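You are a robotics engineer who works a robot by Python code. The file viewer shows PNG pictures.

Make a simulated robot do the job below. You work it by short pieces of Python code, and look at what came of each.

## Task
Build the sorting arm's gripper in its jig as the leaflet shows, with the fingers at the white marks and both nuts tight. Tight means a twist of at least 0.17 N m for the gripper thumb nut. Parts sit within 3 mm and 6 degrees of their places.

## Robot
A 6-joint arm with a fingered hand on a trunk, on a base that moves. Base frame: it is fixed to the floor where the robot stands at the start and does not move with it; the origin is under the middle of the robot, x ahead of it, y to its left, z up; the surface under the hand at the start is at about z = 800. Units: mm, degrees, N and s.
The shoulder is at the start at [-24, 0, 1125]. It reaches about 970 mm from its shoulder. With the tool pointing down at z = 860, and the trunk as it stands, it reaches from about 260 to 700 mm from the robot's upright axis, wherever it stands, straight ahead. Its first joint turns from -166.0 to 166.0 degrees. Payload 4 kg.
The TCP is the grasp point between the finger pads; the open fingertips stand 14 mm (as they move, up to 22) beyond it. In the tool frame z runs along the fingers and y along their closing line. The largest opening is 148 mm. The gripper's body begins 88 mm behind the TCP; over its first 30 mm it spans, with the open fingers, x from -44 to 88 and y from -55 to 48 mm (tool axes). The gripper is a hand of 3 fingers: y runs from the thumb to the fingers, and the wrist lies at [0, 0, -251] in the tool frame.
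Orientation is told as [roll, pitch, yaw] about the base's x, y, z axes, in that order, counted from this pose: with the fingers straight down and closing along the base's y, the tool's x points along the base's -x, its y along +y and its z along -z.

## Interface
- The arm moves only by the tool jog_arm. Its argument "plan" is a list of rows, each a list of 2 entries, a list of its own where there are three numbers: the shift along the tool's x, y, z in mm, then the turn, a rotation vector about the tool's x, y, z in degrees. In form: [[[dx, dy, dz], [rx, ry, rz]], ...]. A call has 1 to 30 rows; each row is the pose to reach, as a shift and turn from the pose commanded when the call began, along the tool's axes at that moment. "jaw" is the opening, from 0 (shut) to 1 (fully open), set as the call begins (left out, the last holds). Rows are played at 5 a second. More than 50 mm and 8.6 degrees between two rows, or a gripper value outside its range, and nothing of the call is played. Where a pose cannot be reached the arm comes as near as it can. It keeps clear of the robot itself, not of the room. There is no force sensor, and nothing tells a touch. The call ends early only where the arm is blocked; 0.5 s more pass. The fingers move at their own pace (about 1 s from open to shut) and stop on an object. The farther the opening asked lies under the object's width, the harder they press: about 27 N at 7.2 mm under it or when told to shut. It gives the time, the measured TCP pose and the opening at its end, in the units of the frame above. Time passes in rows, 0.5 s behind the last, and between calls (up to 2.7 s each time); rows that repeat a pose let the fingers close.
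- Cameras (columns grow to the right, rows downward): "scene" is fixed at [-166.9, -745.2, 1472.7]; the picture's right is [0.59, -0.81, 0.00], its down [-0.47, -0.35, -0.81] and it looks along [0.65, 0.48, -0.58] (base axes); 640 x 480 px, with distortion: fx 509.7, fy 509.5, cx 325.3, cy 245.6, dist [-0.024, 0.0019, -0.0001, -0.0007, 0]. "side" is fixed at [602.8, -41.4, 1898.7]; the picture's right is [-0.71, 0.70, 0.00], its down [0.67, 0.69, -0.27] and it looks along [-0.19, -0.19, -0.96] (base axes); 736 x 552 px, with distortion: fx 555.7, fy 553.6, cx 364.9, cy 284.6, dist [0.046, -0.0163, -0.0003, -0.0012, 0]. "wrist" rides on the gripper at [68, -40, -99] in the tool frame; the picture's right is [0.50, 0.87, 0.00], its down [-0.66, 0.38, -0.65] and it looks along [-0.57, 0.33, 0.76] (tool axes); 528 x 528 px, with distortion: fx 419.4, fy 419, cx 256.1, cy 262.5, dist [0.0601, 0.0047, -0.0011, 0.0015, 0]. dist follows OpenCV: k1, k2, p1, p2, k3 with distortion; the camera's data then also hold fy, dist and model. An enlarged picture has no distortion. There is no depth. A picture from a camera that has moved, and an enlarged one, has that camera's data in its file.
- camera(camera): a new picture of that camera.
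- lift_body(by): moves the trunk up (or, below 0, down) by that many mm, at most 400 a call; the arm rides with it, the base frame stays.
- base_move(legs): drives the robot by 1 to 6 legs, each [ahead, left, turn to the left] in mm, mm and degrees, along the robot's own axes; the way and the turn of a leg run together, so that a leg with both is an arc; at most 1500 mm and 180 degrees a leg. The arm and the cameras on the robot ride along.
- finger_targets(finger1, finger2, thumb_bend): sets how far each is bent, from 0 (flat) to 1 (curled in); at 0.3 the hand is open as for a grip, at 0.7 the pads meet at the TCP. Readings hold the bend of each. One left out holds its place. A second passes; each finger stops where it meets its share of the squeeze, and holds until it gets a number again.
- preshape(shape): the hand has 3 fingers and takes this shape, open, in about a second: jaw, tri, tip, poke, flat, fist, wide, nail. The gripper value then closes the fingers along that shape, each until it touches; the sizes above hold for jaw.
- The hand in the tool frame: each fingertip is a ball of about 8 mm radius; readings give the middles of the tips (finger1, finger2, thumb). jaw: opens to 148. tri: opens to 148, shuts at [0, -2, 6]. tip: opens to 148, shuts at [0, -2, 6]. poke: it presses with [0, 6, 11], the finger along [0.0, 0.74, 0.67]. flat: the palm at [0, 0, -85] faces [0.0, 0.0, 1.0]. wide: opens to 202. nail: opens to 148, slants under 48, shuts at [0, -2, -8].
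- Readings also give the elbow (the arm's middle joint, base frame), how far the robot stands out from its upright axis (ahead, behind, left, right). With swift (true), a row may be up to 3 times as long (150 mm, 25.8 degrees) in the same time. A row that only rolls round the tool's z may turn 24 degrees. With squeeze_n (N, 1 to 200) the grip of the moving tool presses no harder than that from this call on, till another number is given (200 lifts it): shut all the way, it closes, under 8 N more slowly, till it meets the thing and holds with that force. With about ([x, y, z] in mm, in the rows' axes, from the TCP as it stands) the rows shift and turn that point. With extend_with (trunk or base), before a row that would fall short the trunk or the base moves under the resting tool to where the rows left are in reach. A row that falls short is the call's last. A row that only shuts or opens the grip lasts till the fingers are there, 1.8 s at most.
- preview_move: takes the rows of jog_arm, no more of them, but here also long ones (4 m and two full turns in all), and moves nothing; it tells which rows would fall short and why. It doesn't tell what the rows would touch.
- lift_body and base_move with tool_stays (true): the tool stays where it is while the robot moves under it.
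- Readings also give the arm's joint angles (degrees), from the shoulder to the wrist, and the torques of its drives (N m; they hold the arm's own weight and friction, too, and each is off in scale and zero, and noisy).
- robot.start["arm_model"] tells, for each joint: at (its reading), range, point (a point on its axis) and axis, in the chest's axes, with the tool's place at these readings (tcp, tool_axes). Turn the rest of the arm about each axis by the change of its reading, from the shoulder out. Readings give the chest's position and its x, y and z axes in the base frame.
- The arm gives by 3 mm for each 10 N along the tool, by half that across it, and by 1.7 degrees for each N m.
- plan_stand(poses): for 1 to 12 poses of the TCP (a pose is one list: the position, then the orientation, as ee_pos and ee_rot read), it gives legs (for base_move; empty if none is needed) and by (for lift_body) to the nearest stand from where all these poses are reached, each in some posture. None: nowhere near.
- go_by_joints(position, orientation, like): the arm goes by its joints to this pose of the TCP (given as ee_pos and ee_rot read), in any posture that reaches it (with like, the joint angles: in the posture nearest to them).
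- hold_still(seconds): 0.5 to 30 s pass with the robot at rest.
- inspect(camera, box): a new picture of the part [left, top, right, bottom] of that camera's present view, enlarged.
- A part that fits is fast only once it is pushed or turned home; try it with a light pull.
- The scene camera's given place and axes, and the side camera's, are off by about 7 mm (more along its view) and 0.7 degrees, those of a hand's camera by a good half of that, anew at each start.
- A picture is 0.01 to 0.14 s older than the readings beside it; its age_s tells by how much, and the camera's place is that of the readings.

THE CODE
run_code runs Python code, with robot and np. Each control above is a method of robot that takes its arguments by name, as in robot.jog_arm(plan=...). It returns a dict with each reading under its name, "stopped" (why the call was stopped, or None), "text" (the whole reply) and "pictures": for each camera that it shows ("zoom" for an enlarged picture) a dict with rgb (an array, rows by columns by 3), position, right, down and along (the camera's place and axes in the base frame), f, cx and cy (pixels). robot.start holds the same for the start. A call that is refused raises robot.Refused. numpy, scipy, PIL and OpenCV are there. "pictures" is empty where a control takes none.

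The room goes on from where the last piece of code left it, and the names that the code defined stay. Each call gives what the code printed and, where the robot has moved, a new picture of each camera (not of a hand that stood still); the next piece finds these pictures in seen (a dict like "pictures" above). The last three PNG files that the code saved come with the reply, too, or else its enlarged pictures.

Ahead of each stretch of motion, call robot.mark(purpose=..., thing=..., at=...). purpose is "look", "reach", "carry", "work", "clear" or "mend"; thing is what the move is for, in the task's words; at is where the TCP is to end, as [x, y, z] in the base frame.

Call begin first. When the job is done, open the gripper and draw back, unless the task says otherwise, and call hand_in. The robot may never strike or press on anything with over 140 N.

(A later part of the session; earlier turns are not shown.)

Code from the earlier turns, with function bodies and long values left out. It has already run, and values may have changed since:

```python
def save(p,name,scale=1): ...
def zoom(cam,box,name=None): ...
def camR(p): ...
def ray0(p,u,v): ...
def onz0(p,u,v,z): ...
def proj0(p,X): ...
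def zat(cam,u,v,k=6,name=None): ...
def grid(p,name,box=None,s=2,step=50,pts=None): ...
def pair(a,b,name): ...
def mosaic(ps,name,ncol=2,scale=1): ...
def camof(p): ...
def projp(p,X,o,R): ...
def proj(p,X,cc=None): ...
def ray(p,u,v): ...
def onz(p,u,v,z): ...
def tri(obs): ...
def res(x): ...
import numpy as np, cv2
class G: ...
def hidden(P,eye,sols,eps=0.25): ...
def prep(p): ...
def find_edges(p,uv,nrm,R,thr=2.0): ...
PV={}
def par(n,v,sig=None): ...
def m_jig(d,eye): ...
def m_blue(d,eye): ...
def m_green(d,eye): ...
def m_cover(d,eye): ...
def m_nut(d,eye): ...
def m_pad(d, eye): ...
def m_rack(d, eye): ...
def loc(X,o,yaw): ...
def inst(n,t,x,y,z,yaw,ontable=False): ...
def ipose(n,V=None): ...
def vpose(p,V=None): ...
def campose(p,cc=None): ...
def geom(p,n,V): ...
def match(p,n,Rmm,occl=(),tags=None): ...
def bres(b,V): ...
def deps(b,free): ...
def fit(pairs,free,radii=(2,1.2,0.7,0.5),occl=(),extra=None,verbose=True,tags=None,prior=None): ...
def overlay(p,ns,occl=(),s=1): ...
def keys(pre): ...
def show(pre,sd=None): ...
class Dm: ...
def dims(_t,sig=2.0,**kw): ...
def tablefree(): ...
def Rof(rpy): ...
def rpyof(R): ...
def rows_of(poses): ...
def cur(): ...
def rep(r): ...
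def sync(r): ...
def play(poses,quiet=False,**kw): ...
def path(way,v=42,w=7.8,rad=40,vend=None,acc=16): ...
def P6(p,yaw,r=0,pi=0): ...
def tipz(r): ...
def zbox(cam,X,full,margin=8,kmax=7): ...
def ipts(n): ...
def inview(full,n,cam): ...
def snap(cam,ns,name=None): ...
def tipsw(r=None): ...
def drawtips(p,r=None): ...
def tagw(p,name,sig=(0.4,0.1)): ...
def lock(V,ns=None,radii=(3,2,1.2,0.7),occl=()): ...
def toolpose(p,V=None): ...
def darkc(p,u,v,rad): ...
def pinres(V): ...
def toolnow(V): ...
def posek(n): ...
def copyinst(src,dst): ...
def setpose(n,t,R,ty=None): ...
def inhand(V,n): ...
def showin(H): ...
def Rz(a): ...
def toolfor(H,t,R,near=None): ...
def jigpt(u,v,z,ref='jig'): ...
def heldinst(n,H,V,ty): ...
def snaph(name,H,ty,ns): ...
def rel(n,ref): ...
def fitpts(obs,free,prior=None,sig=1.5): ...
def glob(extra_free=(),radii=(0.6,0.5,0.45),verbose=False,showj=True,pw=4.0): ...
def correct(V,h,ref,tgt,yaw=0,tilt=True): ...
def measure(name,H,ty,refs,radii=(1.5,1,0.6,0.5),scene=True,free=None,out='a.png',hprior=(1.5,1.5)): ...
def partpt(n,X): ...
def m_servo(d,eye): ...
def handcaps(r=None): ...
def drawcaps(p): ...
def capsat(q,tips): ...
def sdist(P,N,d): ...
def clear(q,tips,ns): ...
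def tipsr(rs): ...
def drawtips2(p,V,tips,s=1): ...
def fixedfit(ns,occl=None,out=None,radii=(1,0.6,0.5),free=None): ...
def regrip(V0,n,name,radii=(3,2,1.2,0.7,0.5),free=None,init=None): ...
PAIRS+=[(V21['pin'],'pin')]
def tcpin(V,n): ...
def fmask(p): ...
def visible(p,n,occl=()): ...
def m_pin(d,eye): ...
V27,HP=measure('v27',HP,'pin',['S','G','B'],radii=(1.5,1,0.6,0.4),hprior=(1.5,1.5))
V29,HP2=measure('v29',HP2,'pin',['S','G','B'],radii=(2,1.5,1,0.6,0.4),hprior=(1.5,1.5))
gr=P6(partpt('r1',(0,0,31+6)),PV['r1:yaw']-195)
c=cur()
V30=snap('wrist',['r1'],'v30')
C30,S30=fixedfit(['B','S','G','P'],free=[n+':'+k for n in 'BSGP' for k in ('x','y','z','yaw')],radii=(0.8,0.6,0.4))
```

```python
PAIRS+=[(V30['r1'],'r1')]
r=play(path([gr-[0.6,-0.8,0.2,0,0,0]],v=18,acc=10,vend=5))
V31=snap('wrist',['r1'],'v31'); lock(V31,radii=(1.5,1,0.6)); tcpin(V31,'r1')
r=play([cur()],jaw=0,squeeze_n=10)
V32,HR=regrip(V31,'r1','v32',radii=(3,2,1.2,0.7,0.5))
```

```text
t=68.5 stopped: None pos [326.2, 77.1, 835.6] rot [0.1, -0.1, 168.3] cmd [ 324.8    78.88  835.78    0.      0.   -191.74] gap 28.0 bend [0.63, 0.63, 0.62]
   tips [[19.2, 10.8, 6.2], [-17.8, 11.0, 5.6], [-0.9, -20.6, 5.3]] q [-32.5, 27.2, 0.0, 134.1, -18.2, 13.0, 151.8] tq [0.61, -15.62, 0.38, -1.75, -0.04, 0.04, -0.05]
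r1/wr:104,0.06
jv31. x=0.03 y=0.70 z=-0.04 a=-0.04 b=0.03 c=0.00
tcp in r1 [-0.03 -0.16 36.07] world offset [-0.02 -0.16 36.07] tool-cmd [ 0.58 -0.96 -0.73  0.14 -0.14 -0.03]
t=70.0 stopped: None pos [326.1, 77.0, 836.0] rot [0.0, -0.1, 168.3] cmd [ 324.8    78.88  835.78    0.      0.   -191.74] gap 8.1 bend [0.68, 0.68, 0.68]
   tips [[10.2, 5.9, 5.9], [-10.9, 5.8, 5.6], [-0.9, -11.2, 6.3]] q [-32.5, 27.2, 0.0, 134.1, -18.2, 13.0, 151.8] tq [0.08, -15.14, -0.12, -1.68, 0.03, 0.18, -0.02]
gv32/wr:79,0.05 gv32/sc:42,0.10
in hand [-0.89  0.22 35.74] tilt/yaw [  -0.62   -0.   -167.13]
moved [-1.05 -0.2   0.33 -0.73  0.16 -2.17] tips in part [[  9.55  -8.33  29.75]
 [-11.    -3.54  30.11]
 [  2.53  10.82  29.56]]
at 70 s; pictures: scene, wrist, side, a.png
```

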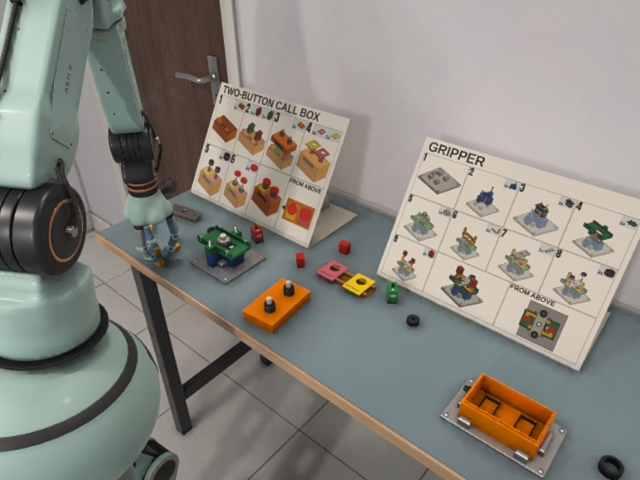

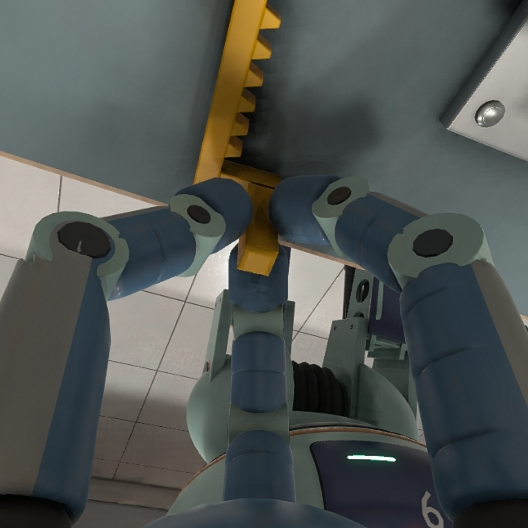

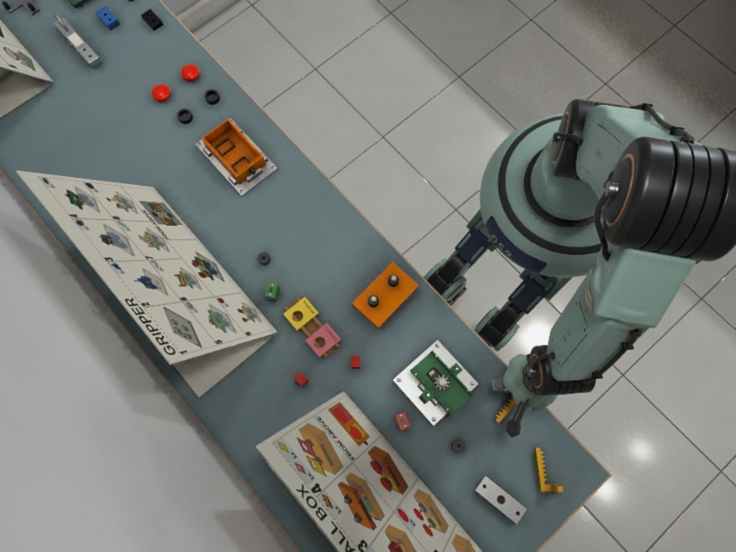

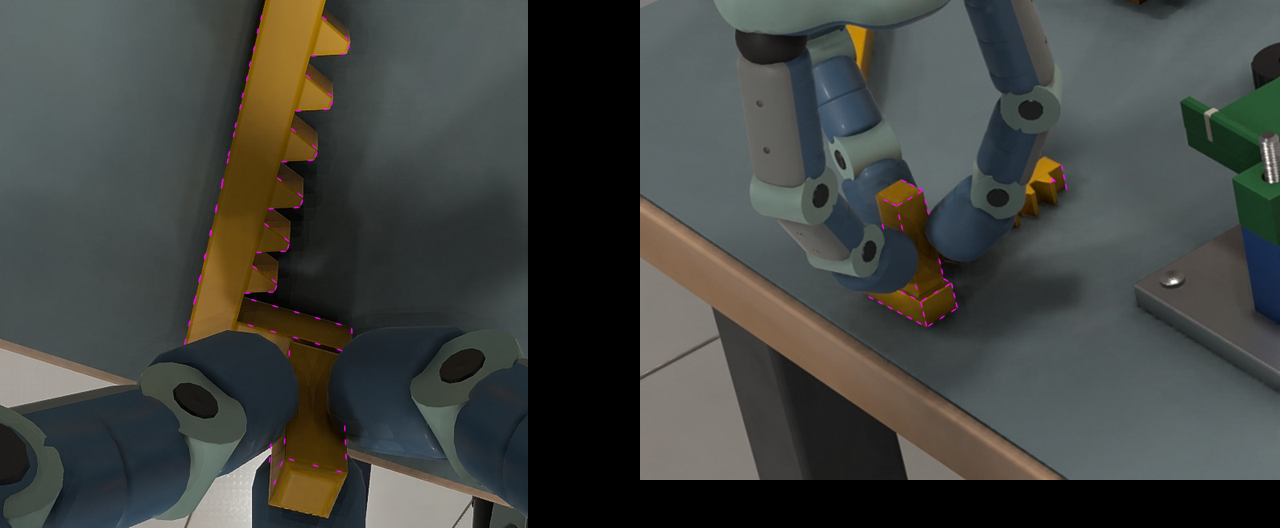

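```python
tB=(41.35,0.25)
q=toolfor(HR,partpt('G',(*tB,22)),Rz(PV['G:yaw']+180),near=-110); print(q)
robot.mark(purpose='carry',thing='first finger rack',at=list((q[:3]-[0,0,15.5]).round(1)))
c=cur()
r=play(path([P6((c[0],c[1],905),c[5]+4),P6((c[0]+30,c[1]-45,928),c[5]+35),np.r_[q[0],q[1],925,q[3:]],q],rad=30,w=8.2,vend=6))
V33,HR=measure('v33',HR,'rack',['G','P','B'],radii=(3,2,1.5,1,0.6,0.4),hprior=(2,3))
```

```text
[ 420.93  -65.46  897.86   -0.61   -0.14 -106.19]
t=73.2 stopped: None pos [420.6, -67.0, 899.5] rot [-0.5, -0.5, -106.4] cmd [ 420.93  -65.46  897.86   -0.61   -0.14 -106.19] gap 9.3 bend [0.68, 0.68, 0.68]
   tips [[10.1, 6.9, 5.7], [-10.9, 5.9, 5.2], [-0.2, -9.3, 4.4]] q [-6.7, 19.7, 0.0, 125.9, -2.3, 27.6, 25.0] tq [0.54, -15.3, 0.06, -3.26, -0.09, 0.13, -0.01]
G/wr:111,0.11 P/wr:296,0.05 B/wr:45,0.08 hv33/wr:73,0.04 hv33/sc:105,0.10
jv33. x=-0.77 y=-0.28 z=-0.27 a=-0.01 b=0.03 c=0.15
in hand [-1.9   0.04 35.63] tilt/yaw [   1.54    1.37 -168.16]
tool-cmd [-0.38 -1.24  0.81 -0.02 -0.33  0.02] rel to G [ 43.75  -0.52  22.94   2.25   1.7  179.  ]
at 73 s; pictures: scene, wrist, side, a.png
```

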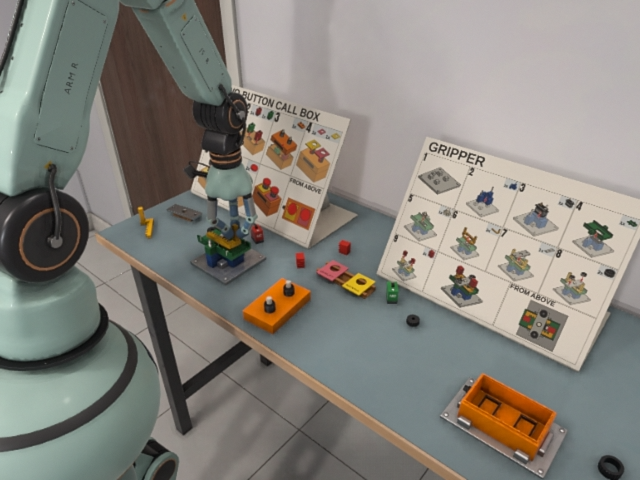

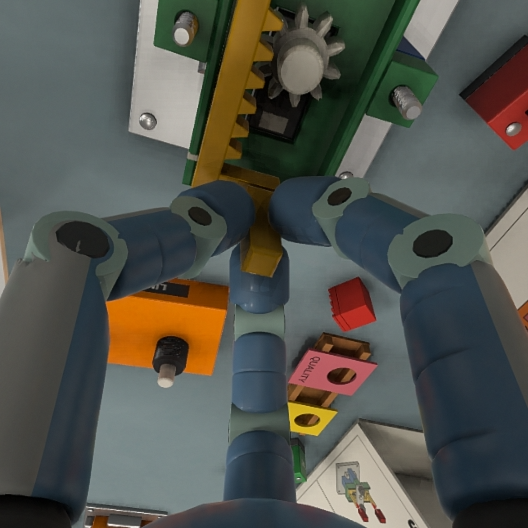

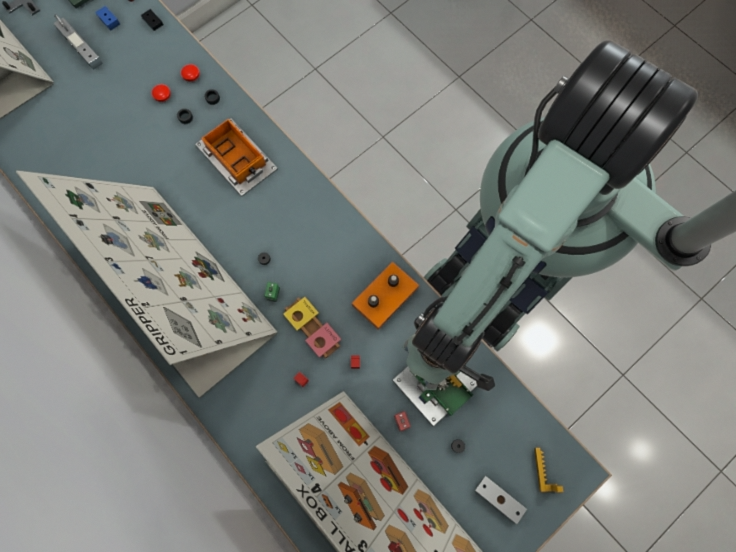

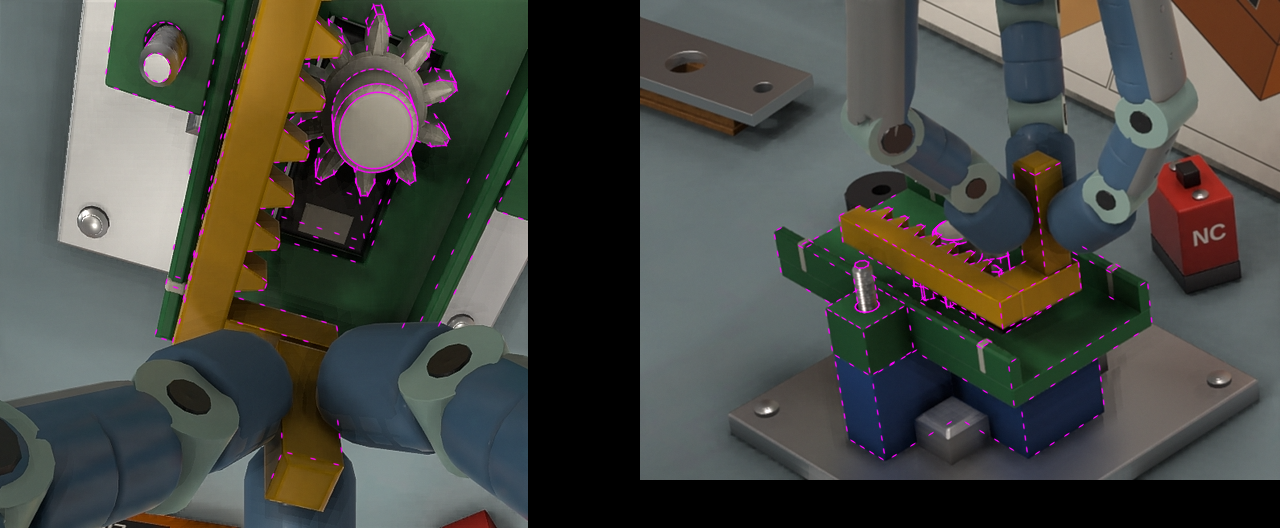

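```python
q=correct(V33,'hv33','G',(41.35+0.45,0.25,18.3),yaw=180); print(q-cur())
r=play([cur()+(q-cur())*[.7,.7,.4,.7,.7,.7],q])
V34,HR=measure('v34',HR,'rack',['G','P','B','S'],radii=(2,1.5,1,0.6,0.4),hprior=(2,3))
```

```text
[-0.61  0.94 -4.59  1.86  2.13  1.05]
t=74.0 stopped: None pos [421.8, -65.9, 894.3] rot [1.3, 1.9, -105.3] cmd [ 420.32  -64.52  893.27    1.25    1.99 -105.14] gap 9.8 bend [0.68, 0.68, 0.68]
   tips [[10.1, 6.9, 5.7], [-11.0, 6.0, 5.3], [-0.2, -9.3, 4.4]] q [-5.9, 19.4, 0.0, 128.0, 1.1, 23.1, 20.2] tq [1.17, -14.9, 0.5, -2.91, 0.07, 0.12, -0.01]
G/wr:123,0.10 P/wr:280,0.05 B/wr:35,0.07 S/wr:27,0.07 hv34/wr:73,0.04 hv34/sc:102,0.11
jv34. x=-1.39 y=0.31 z=-0.19 a=-0.05 b=0.05 c=0.09
in hand [-2.04  0.13 35.6 ] tilt/yaw [   1.52    1.62 -168.14]
tool-cmd [ 0.89 -0.83  0.23  0.02 -0.23 -0.08] rel to G [ 41.42   1.6   17.75  -0.09   0.15 179.92]
at 74 s; pictures: scene, wrist, side, a.png
```

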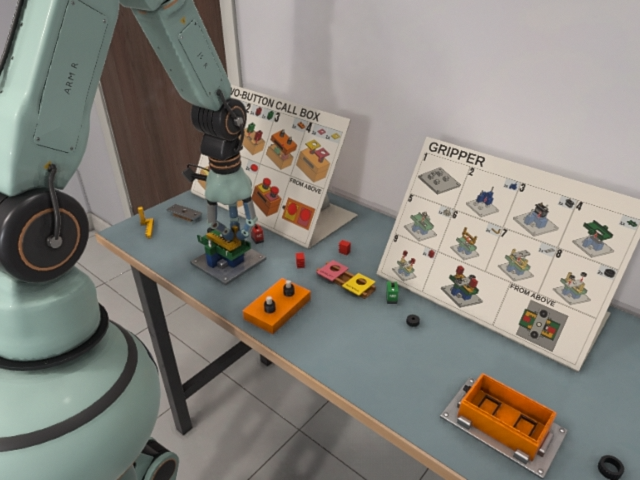

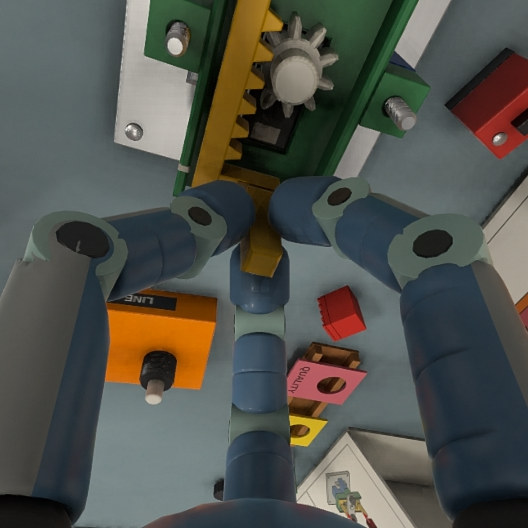

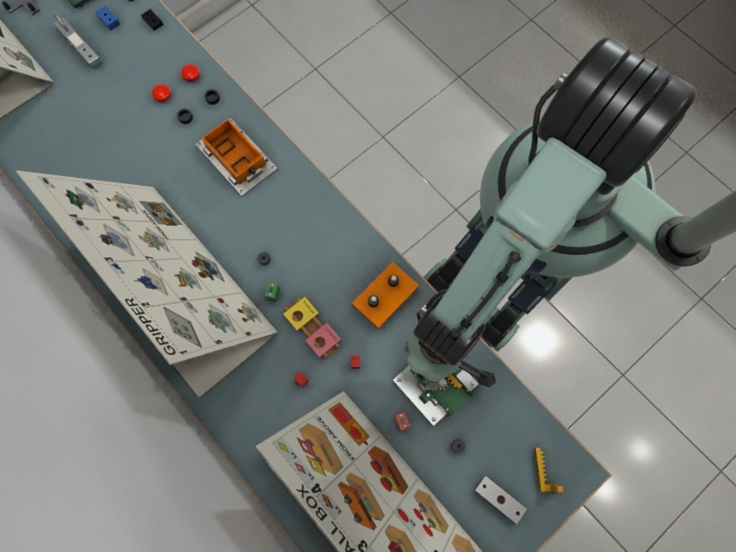

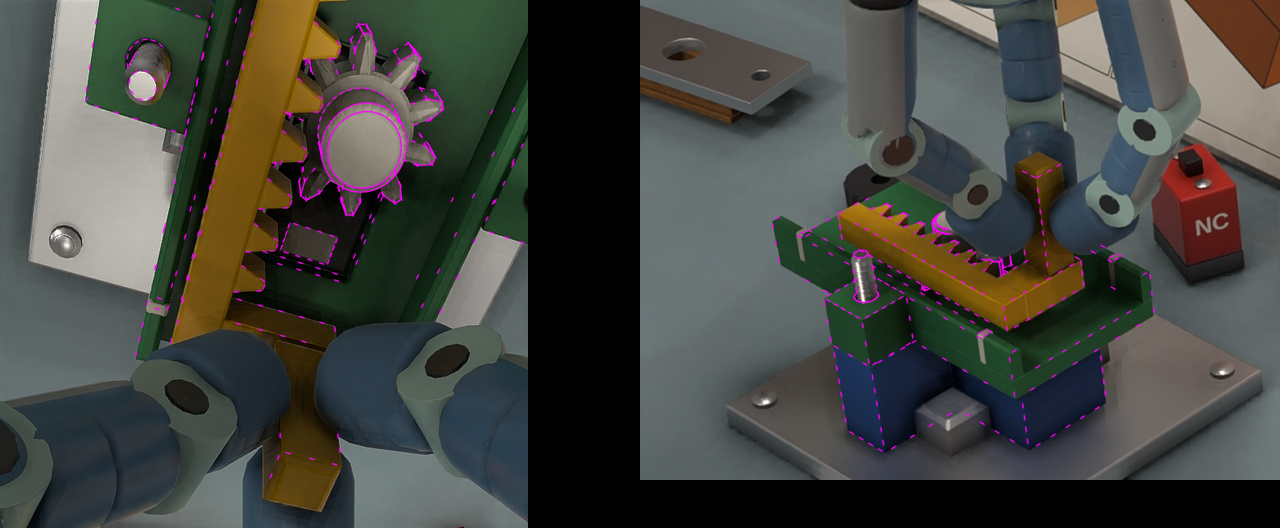

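```python
r=play([cur()+[-1.15,0.05,-0.4,0,0,0]])
V35,HR=measure('v35',HR,'rack',['G','P','B','S'],radii=(2,1.5,1,0.6,0.4),hprior=(2,3))
```

```text
t=74.3 stopped: None pos [419.5, -65.1, 894.3] rot [1.3, 1.9, -105.3] cmd [ 419.17  -64.47  892.87    1.25    1.99 -105.14] gap 9.8 bend [0.68, 0.68, 0.68]
   tips [[10.1, 6.9, 5.7], [-11.0, 6.0, 5.3], [-0.2, -9.3, 4.4]] q [-6.0, 19.3, 0.0, 128.3, 1.2, 23.0, 20.2] tq [0.66, -14.97, 0.31, -3.37, -0.03, 0.16, 0.02]
G/wr:120,0.11 P/wr:290,0.05 B/wr:35,0.06 S/wr:28,0.08 hv35/wr:73,0.04 hv35/sc:101,0.10
jv35. x=0.06 y=0.21 z=0.31 a=-0.02 b=-0.00 c=0.15
in hand [-2.05  0.16 35.4 ] tilt/yaw [   1.38    1.73 -168.13]
tool-cmd [ 0.64 -0.79  0.58  0.05 -0.23 -0.11] rel to G [ 41.43   0.24  17.9   -0.25   0.28 179.9 ]
at 74 s; pictures: scene, wrist, side, a.png
```

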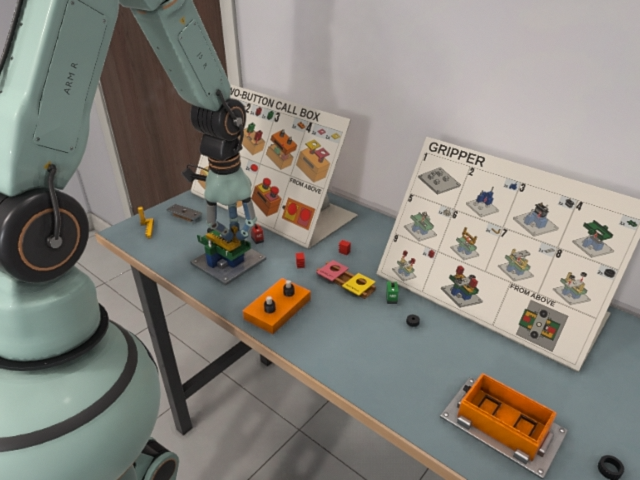

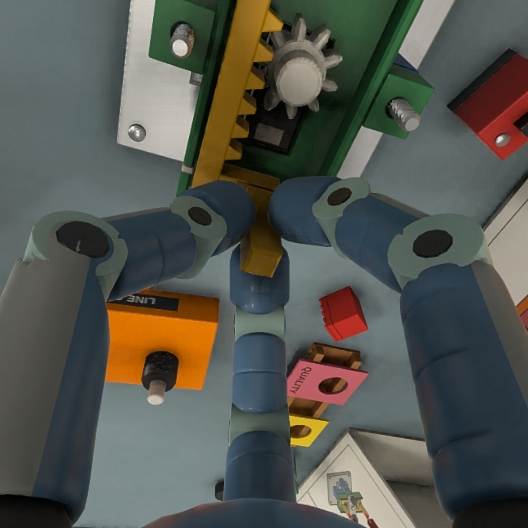

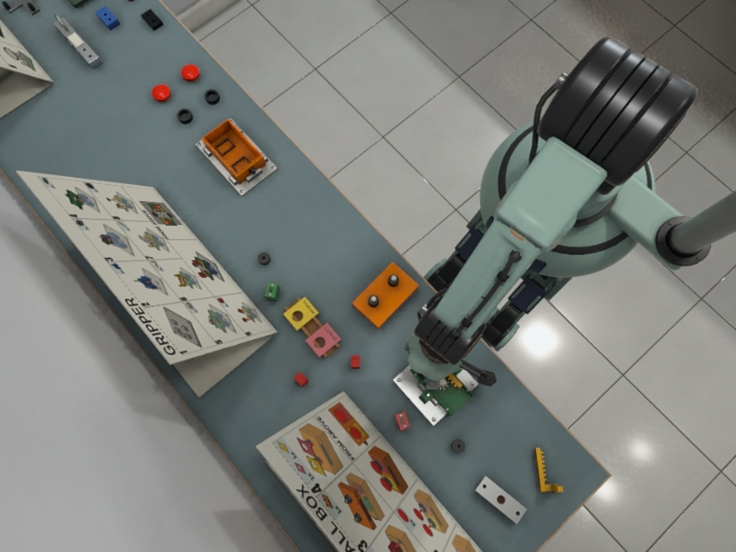

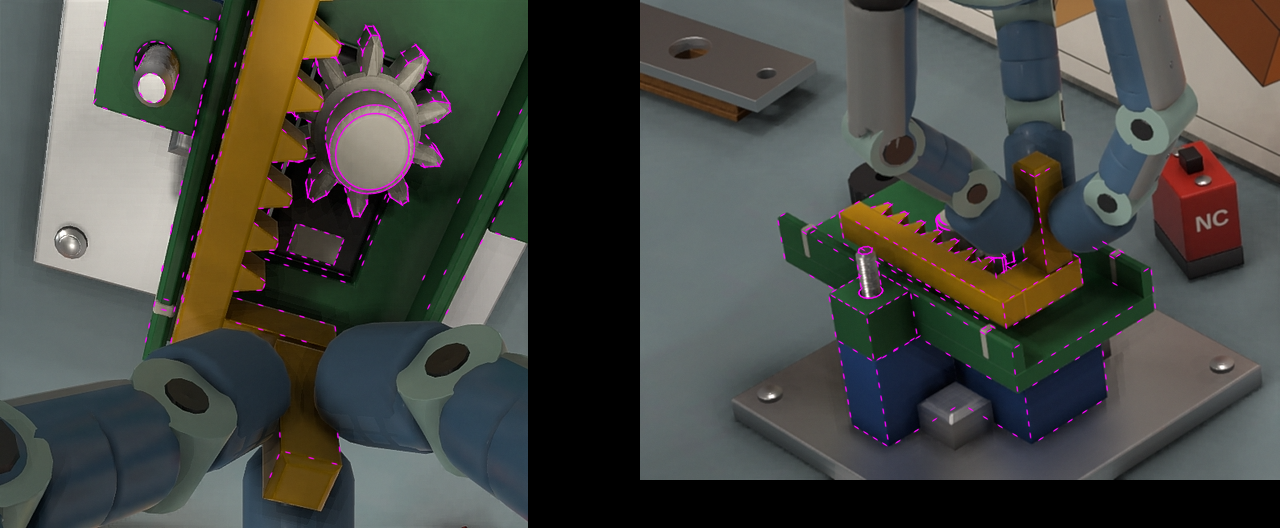

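```python
c=cur()
r=play([c+[0,0,-d,0,0,0] for d in (1.5,3.5,5.5)])
V36,HR=measure('v36',HR,'rack',['G','P','B','S'],radii=(2,1.5,1,0.6,0.4),hprior=(2,3))
e=rel('hv36','G')
if e[2]<13.3 and abs(e[3])<1.5 and abs(e[4])<1.5:
    c=cur(); dz=e[2]-6.0
    r=play([c+[0,0,-d,0,0,0] for d in (dz*.45,dz*.8,dz+0.3)])
    V37,HR=measure('v37',HR,'rack',['G','P','B','S'],radii=(2,1.5,1,0.6,0.4),hprior=(2,3))
```

```text
t=75.2 stopped: None pos [418.4, -65.0, 888.5] rot [1.3, 1.9, -105.3] cmd [ 419.17  -64.47  887.37    1.25    1.99 -105.14] gap 9.8 bend [0.68, 0.68, 0.68]
   tips [[10.1, 6.9, 5.7], [-11.0, 6.0, 5.3], [-0.2, -9.3, 4.4]] q [-5.9, 20.2, 0.0, 128.5, 1.2, 21.9, 20.0] tq [0.79, -15.22, 0.27, -3.21, 0.01, 0.14, -0.05]
G/wr:113,0.11 P/wr:295,0.04 B/wr:35,0.07 S/wr:30,0.05 hv36/wr:60,0.06 hv36/sc:84,0.09
jv36. x=1.39 y=0.06 z=-0.08 a=-0.06 b=-0.04 c=0.04
in hand [-2.04  0.21 35.5 ] tilt/yaw [   1.28    1.68 -168.11]
tool-cmd [-0.28 -1.43 -0.23  0.05 -0.19 -0.05] rel to G [ 42.1   -0.58  11.48  -0.36   0.19 179.97]
t=76.1 stopped: None pos [419.0, -65.4, 883.0] rot [1.3, 1.9, -105.3] cmd [ 419.17  -64.47  881.59    1.25    1.99 -105.14] gap 8.1 bend [0.68, 0.68, 0.68]
   tips [[10.1, 6.9, 5.7], [-11.0, 6.0, 5.3], [-0.3, -10.6, 5.8]] q [-5.9, 20.9, 0.0, 128.5, 1.3, 21.2, 19.9] tq [0.79, -15.08, 0.29, -2.65, 0.08, 0.2, -0.06]
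G/wr:120,0.11 P/wr:326,0.08 B/wr:34,0.09 S/wr:31,0.09 hv37/wr:57,0.02 hv37/sc:67,0.08
jv37. x=-0.16 y=1.17 z=-0.25 a=-0.01 b=0.05 c=0.02
in hand [-1.46  0.08 35.58] tilt/yaw [   1.5     0.48 -168.07]
tool-cmd [ 0.02 -1.41  0.39 -0.13 -0.13 -0.03] rel to G [  41.41   -0.4     6.26    0.02   -1.11 -179.92]
at 76 s; pictures: scene, wrist, side, a.png
```

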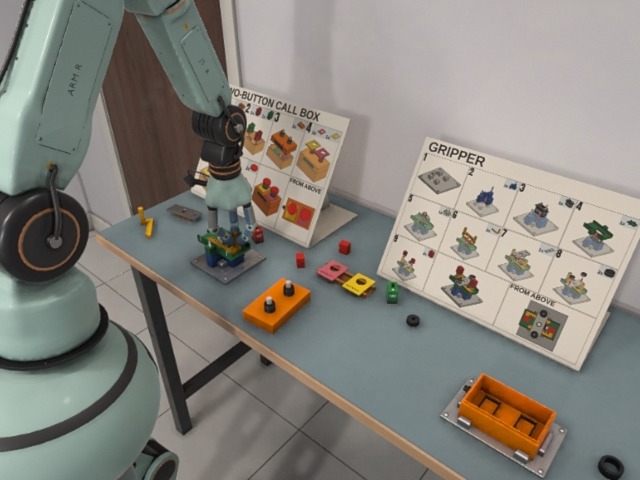

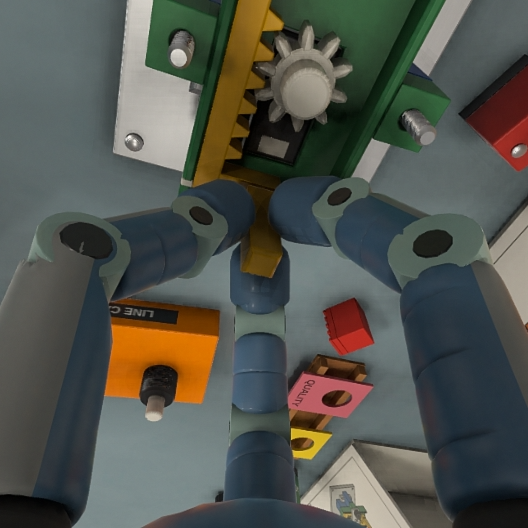

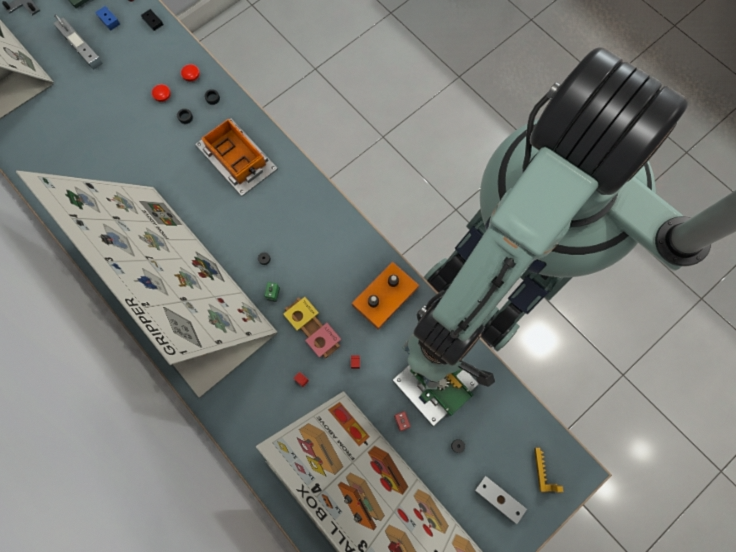

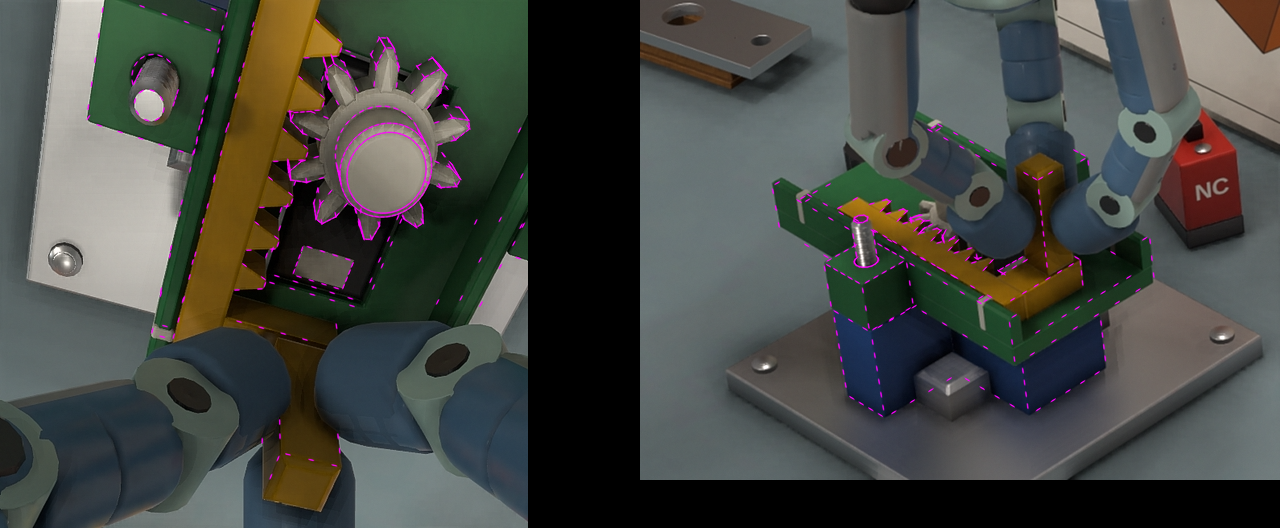

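```python
copyinst('hv37','RB')
gr=P6(partpt('r2',(0,0,31+6)),PV['r2:yaw']-195+360); print(gr)
robot.mark(purpose='clear',thing='first finger rack',at=[419,-64,920])
c=cur()
play([c,c+[0,0,2,0,0,0],c+[0,0,16,0,0,0]],jaw=0.18,quiet=True)
robot.mark(purpose='reach',thing='second finger rack',at=list(gr[:3].round(1)))
r=play(path([P6((c[0],c[1]+2,935),c[5]+8),P6((gr[0],gr[1]-25,915),gr[5]-8),gr+[0,0,34,0,0,0]],rad=30,w=8.3,vend=8))
V38=snap('wrist',['r2','cover'],'v38'); prs=lock(V38,radii=(2,1.2,0.7,0.5)); tcpin(V38,'r2')
PV['RB:ry']=0
C38,S38=fixedfit(['B','G','P','RB'],occl=['B','G','P','RB','S'],free=[n+':'+k for n in 'BGP' for k in ('x','y','z','yaw')]+posek('RB'),radii=(1,0.6,0.4))
print('RB in G',rel('RB','G'),'P in G',rel('P','G'))
mosaic([overlay(V38['r2'],'r2'),overlay(S38['G'],['G','P','RB']),overlay(C38['G'],['G','P','RB'])],'a.png',3,0.85)
```

```text
[408.19 247.93 835.98   0.     0.    32.73]
t=81.9 stopped: None pos [409.8, 248.0, 871.1] rot [0.0, -0.1, 32.8] cmd [408.19 247.93 869.98   0.     0.    32.73] gap 27.7 bend [0.63, 0.63, 0.62]
   tips [[19.7, 11.2, 6.1], [-17.1, 11.7, 4.9], [0.0, -20.7, 5.8]] q [-43.8, 37.1, 0.0, 100.3, -8.7, 37.3, -72.3] tq [-0.41, -20.45, 0.25, -4.56, 0.01, 0.24, 0.03]
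r2/wr:104,0.04 cover/wr:28,0.02
jv38. x=0.63 y=0.31 z=0.28 a=-0.03 b=0.05 c=0.02
tcp in r2 [-0.01  0.4  72.12] world offset [ 0.3  -0.26 72.12] tool-cmd [ 0.3  -0.26  1.12  0.07 -0.    0.11]
B/sc:64,0.07 G/sc:150,0.13 P/sc:233,0.12 RB/sc:104,0.10 B/si:45,0.06 G/si:188,0.16 P/si:250,0.09 RB/si:83,0.06
B in jig [-0.63  0.57  0.14  0.    0.    0.  ]
G in jig [-0.55  0.03 33.25  0.    0.   -0.24]
P in jig [ -0.09   0.31  40.85   0.     0.   -56.89]
RB in jig [ 41.18  -0.67  40.1    0.11  -0.08 179.72]
RB in G [ 41.74  -0.53   6.85   0.11  -0.08 179.96] P in G [  0.46   0.28   7.61   0.     0.   -56.64]
at 82 s; pictures: scene, wrist, side, a.png
```

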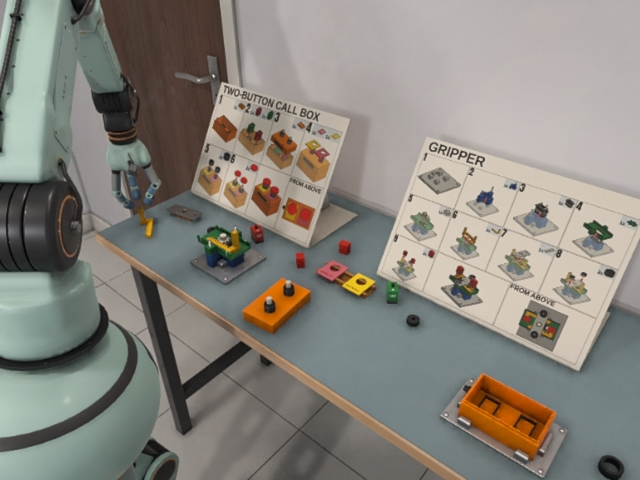

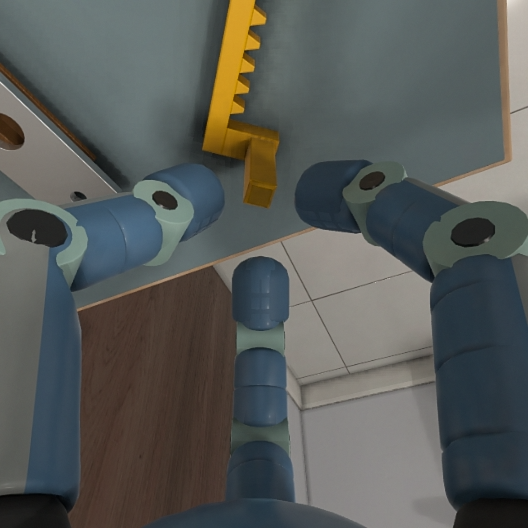

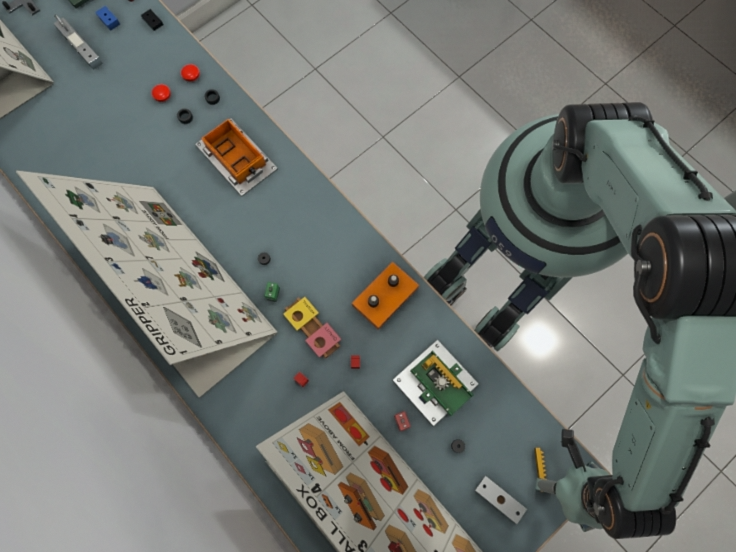

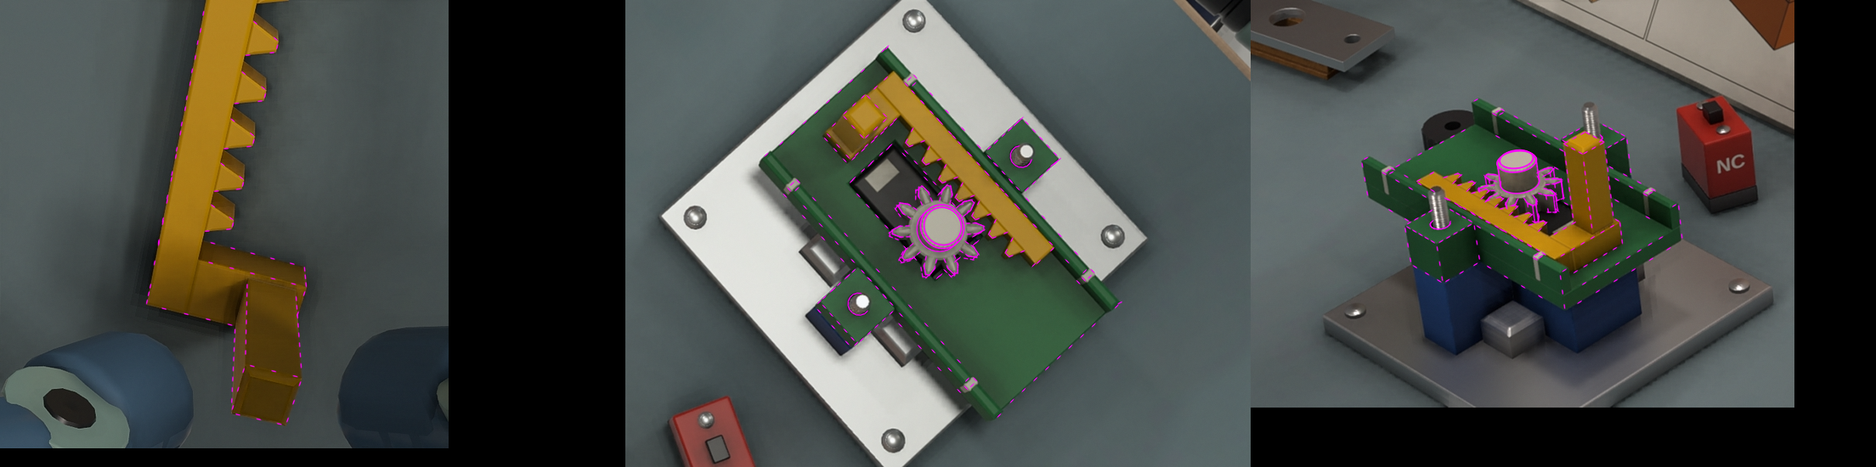

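```python
PAIRS+=[(V38['r2'],'r2')]
r=play(path([gr-[0.4,-0.2,0.4,0,0,0]],v=18,acc=10,vend=5))
V39=snap('wrist',['r2'],'v39'); lock(V39,radii=(1.5,1,0.6)); tcpin(V39,'r2')
r=play([cur()],jaw=0,squeeze_n=10)
V40,HR=regrip(V39,'r2','v40',radii=(3,2,1.2,0.7,0.5))
```

```text
t=83.2 stopped: None pos [408.7, 247.4, 836.0] rot [0.0, -0.1, 32.7] cmd [407.79 248.13 835.58   0.     0.    32.73] gap 27.7 bend [0.63, 0.63, 0.62]
   tips [[19.7, 11.2, 6.1], [-17.1, 11.7, 4.9], [0.0, -20.7, 5.8]] q [-43.4, 41.2, 0.0, 100.1, -9.4, 33.5, -71.6] tq [-0.24, -20.58, -0.2, -4.46, -0.01, 0.3, -0.02]
r2/wr:100,0.06
jv39. x=1.36 y=0.92 z=-0.42 a=0.02 b=-0.01 c=0.01
tcp in r2 [ 0.26  0.33 36.01] world offset [ 0.07 -0.42 36.01] tool-cmd [ 0.47 -0.62 -0.59  0.1  -0.07 -0.04]
t=84.5 stopped: None pos [409.2, 247.6, 836.4] rot [0.0, -0.1, 32.7] cmd [407.79 248.13 835.58   0.     0.    32.73] gap 10.0 bend [0.69, 0.68, 0.67]
   tips [[9.8, 5.3, 5.2], [-10.9, 5.1, 4.7], [-0.1, -12.6, 5.5]] q [-43.4, 41.1, 0.0, 100.1, -9.4, 33.5, -71.7] tq [-0.55, -19.78, 0.22, -4.43, -0.06, 0.18, -0.01]
gv40/wr:76,0.06 gv40/sc:106,0.17
in hand [-1.69 -0.34 34.88] tilt/yaw [  -0.98    0.17 -169.35]
moved [-1.33  1.05  1.14 -1.07  0.25 -4.39] tips in part [[ 10.16  -8.17  29.57]
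 [-10.15  -4.16  30.08]
 [  3.74  11.25  29.58]]
at 84 s; pictures: scene, wrist, side, a.png
```

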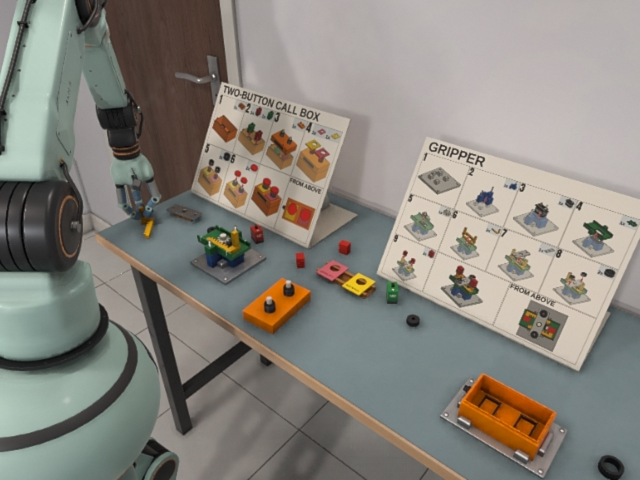

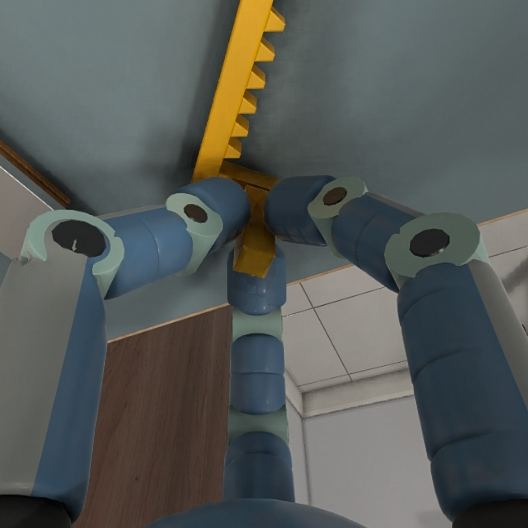

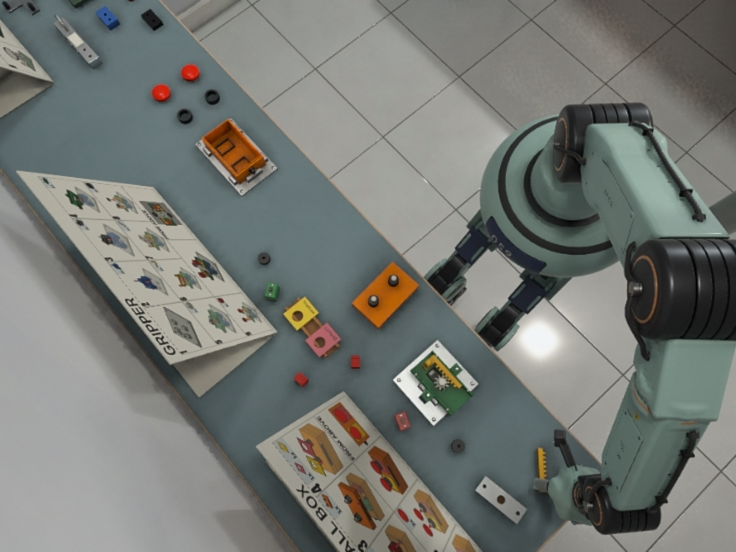

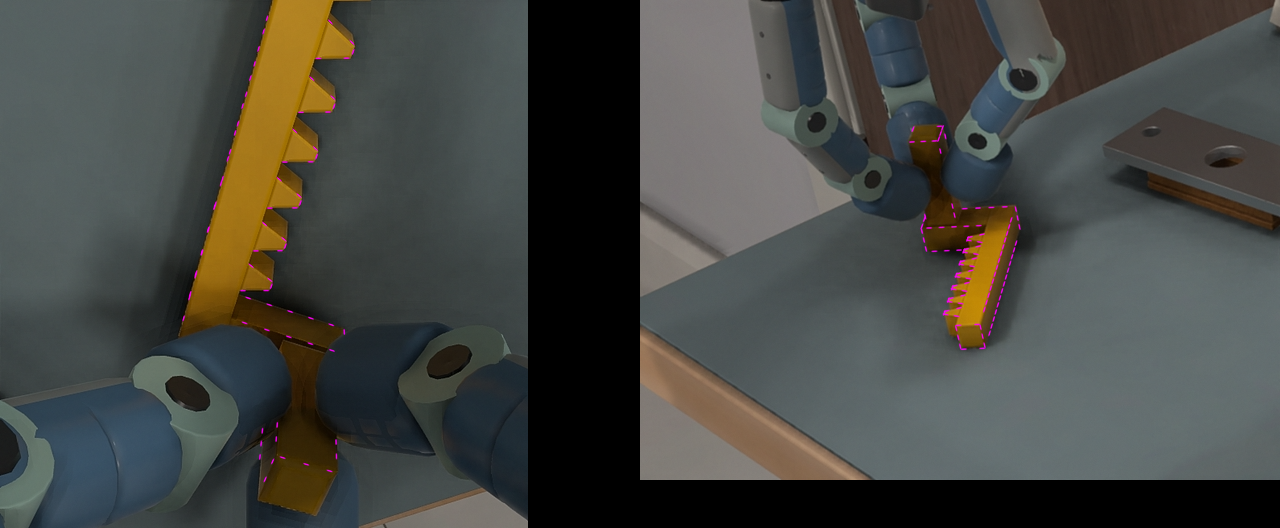

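```python
tA=(-41.1,0.1)
q=toolfor(HR,partpt('G',(*tA,22)),Rz(PV['G:yaw']),near=70); print(q)
robot.mark(purpose='carry',thing='second finger rack',at=list((q[:3]-[0,0,15.2]).round(1)))
c=cur()
r=play(path([P6((c[0],c[1]-5,900),c[5]+4),np.r_[q[0],q[1]+30,925,q[3:]-[0,0,3]],np.r_[q[0],q[1],915,q[3:]],q],rad=35,w=8.2,vend=6))
V41,HR=measure('v41',HR,'rack',['G','P','B','RB'],radii=(3,2,1.5,1,0.6,0.4),hprior=(2,3))
```

```text
[424.01  14.81 896.99  -1.    -0.02  75.87]
t=86.9 stopped: None pos [424.7, 12.5, 898.5] rot [-0.7, 0.0, 75.9] cmd [424.01  14.81 896.99  -1.    -0.02  75.87] gap 9.3 bend [0.69, 0.68, 0.68]
   tips [[9.8, 5.3, 5.2], [-10.9, 5.1, 4.7], [-0.3, -10.4, 4.2]] q [-18.0, 21.4, 0.0, 123.2, -5.9, 27.6, -142.9] tq [-0.24, -15.96, 0.6, -4.02, -0.11, 0.16, 0.04]
G/wr:111,0.11 P/wr:287,0.05 B/wr:37,0.05 RB/wr:49,0.03 hv41/wr:79,0.04 hv41/sc:69,0.10
jv41. x=0.22 y=-0.13 z=-0.35 a=-0.07 b=0.06 c=0.08
in hand [-2.22  0.22 35.6 ] tilt/yaw [   0.14    0.92 -169.5 ]
tool-cmd [ 0.18 -2.31  0.74  0.23 -0.01  0.07] rel to G [-39.46  -0.16  22.01   0.9    0.81  -0.06]
at 87 s; pictures: scene, wrist, side, a.png
```

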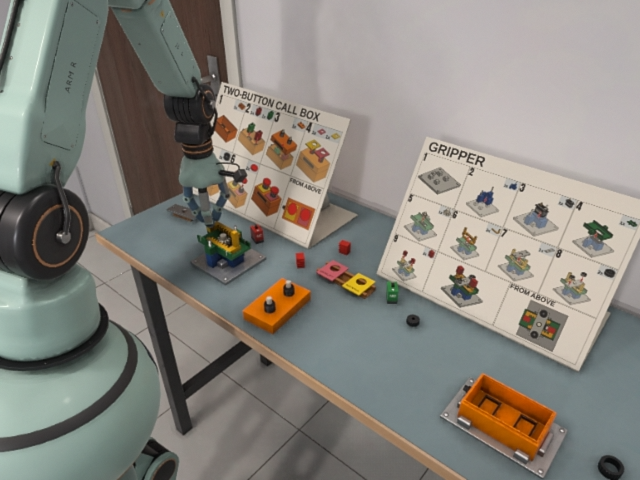

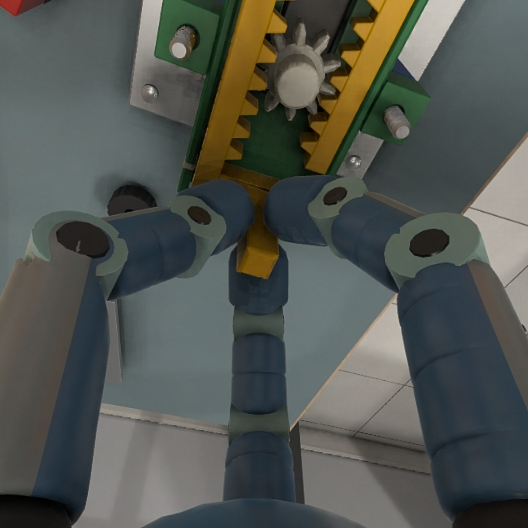

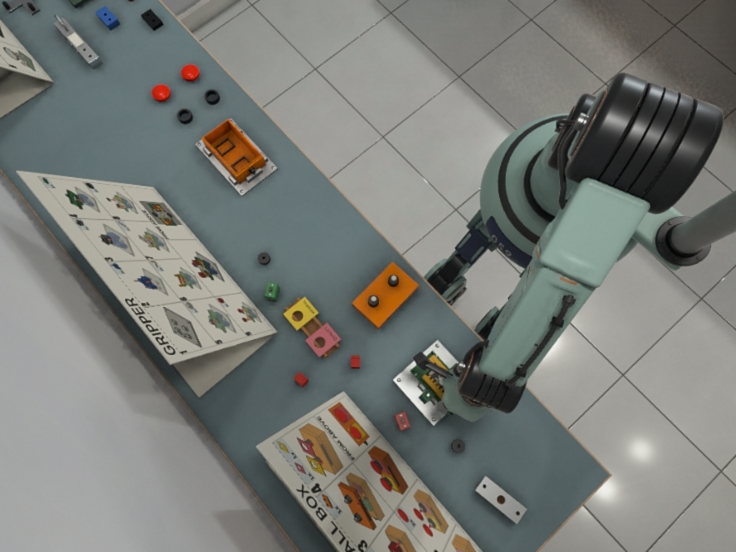

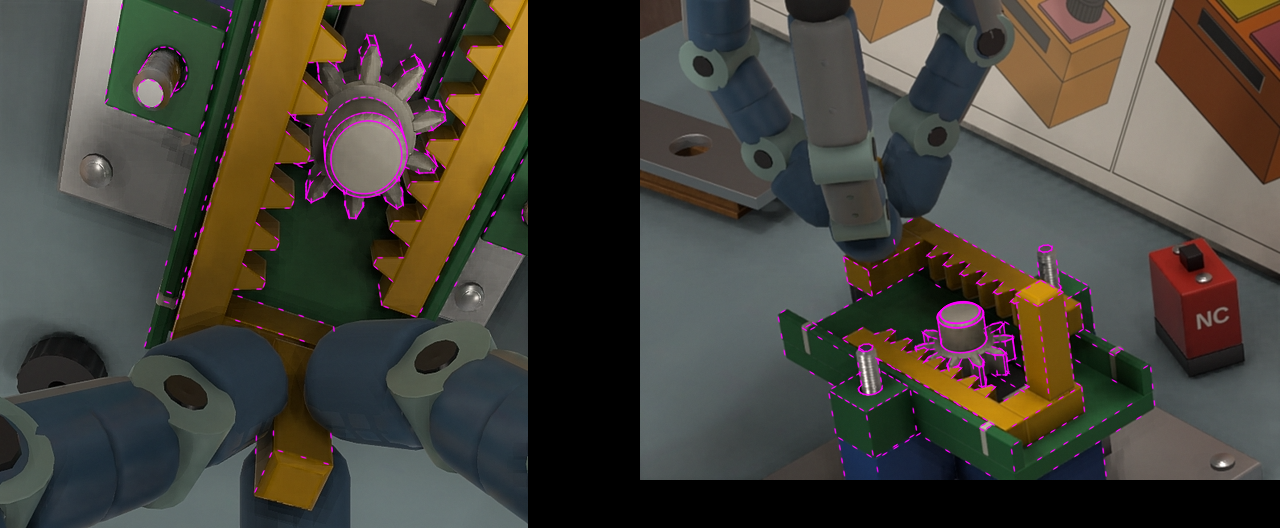

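```python
q=correct(V41,'hv41','G',(-40.8,0.0,18.3),yaw=0); print(q-cur())
r=play([cur()+(q-cur())*[.7,.7,.4,.7,.7,.7],q])
V42,HR=measure('v42',HR,'rack',['G','P','B','RB'],radii=(2,1.5,1,0.6,0.4),hprior=(2,3))
```

```text
[ 0.83  1.79 -3.68  0.74  0.96  0.07]
t=87.6 stopped: None pos [425.0, 15.7, 894.5] rot [-0.1, 0.7, 75.8] cmd [424.84  16.61 893.32  -0.26   0.94  75.94] gap 9.3 bend [0.69, 0.68, 0.68]
   tips [[9.8, 5.3, 5.2], [-10.9, 5.1, 4.7], [-0.3, -10.4, 4.2]] q [-18.6, 22.4, 0.0, 122.1, -6.5, 28.6, -141.7] tq [0.34, -15.5, 0.55, -3.47, -0.06, 0.22, -0.05]
G/wr:116,0.13 P/wr:281,0.05 B/wr:36,0.06 RB/wr:47,0.02 hv42/wr:76,0.04 hv42/sc:69,0.10
jv42. x=0.48 y=0.43 z=0.54 a=-0.05 b=0.04 c=0.02
in hand [-2.2   0.21 35.5 ] tilt/yaw [   0.18    0.9  -169.6 ]
tool-cmd [ 0.48 -0.74  0.7   0.15 -0.17 -0.03] rel to G [-42.46   0.27  18.37   0.15   0.13  -0.2 ]
at 88 s; pictures: scene, wrist, side, a.png
```

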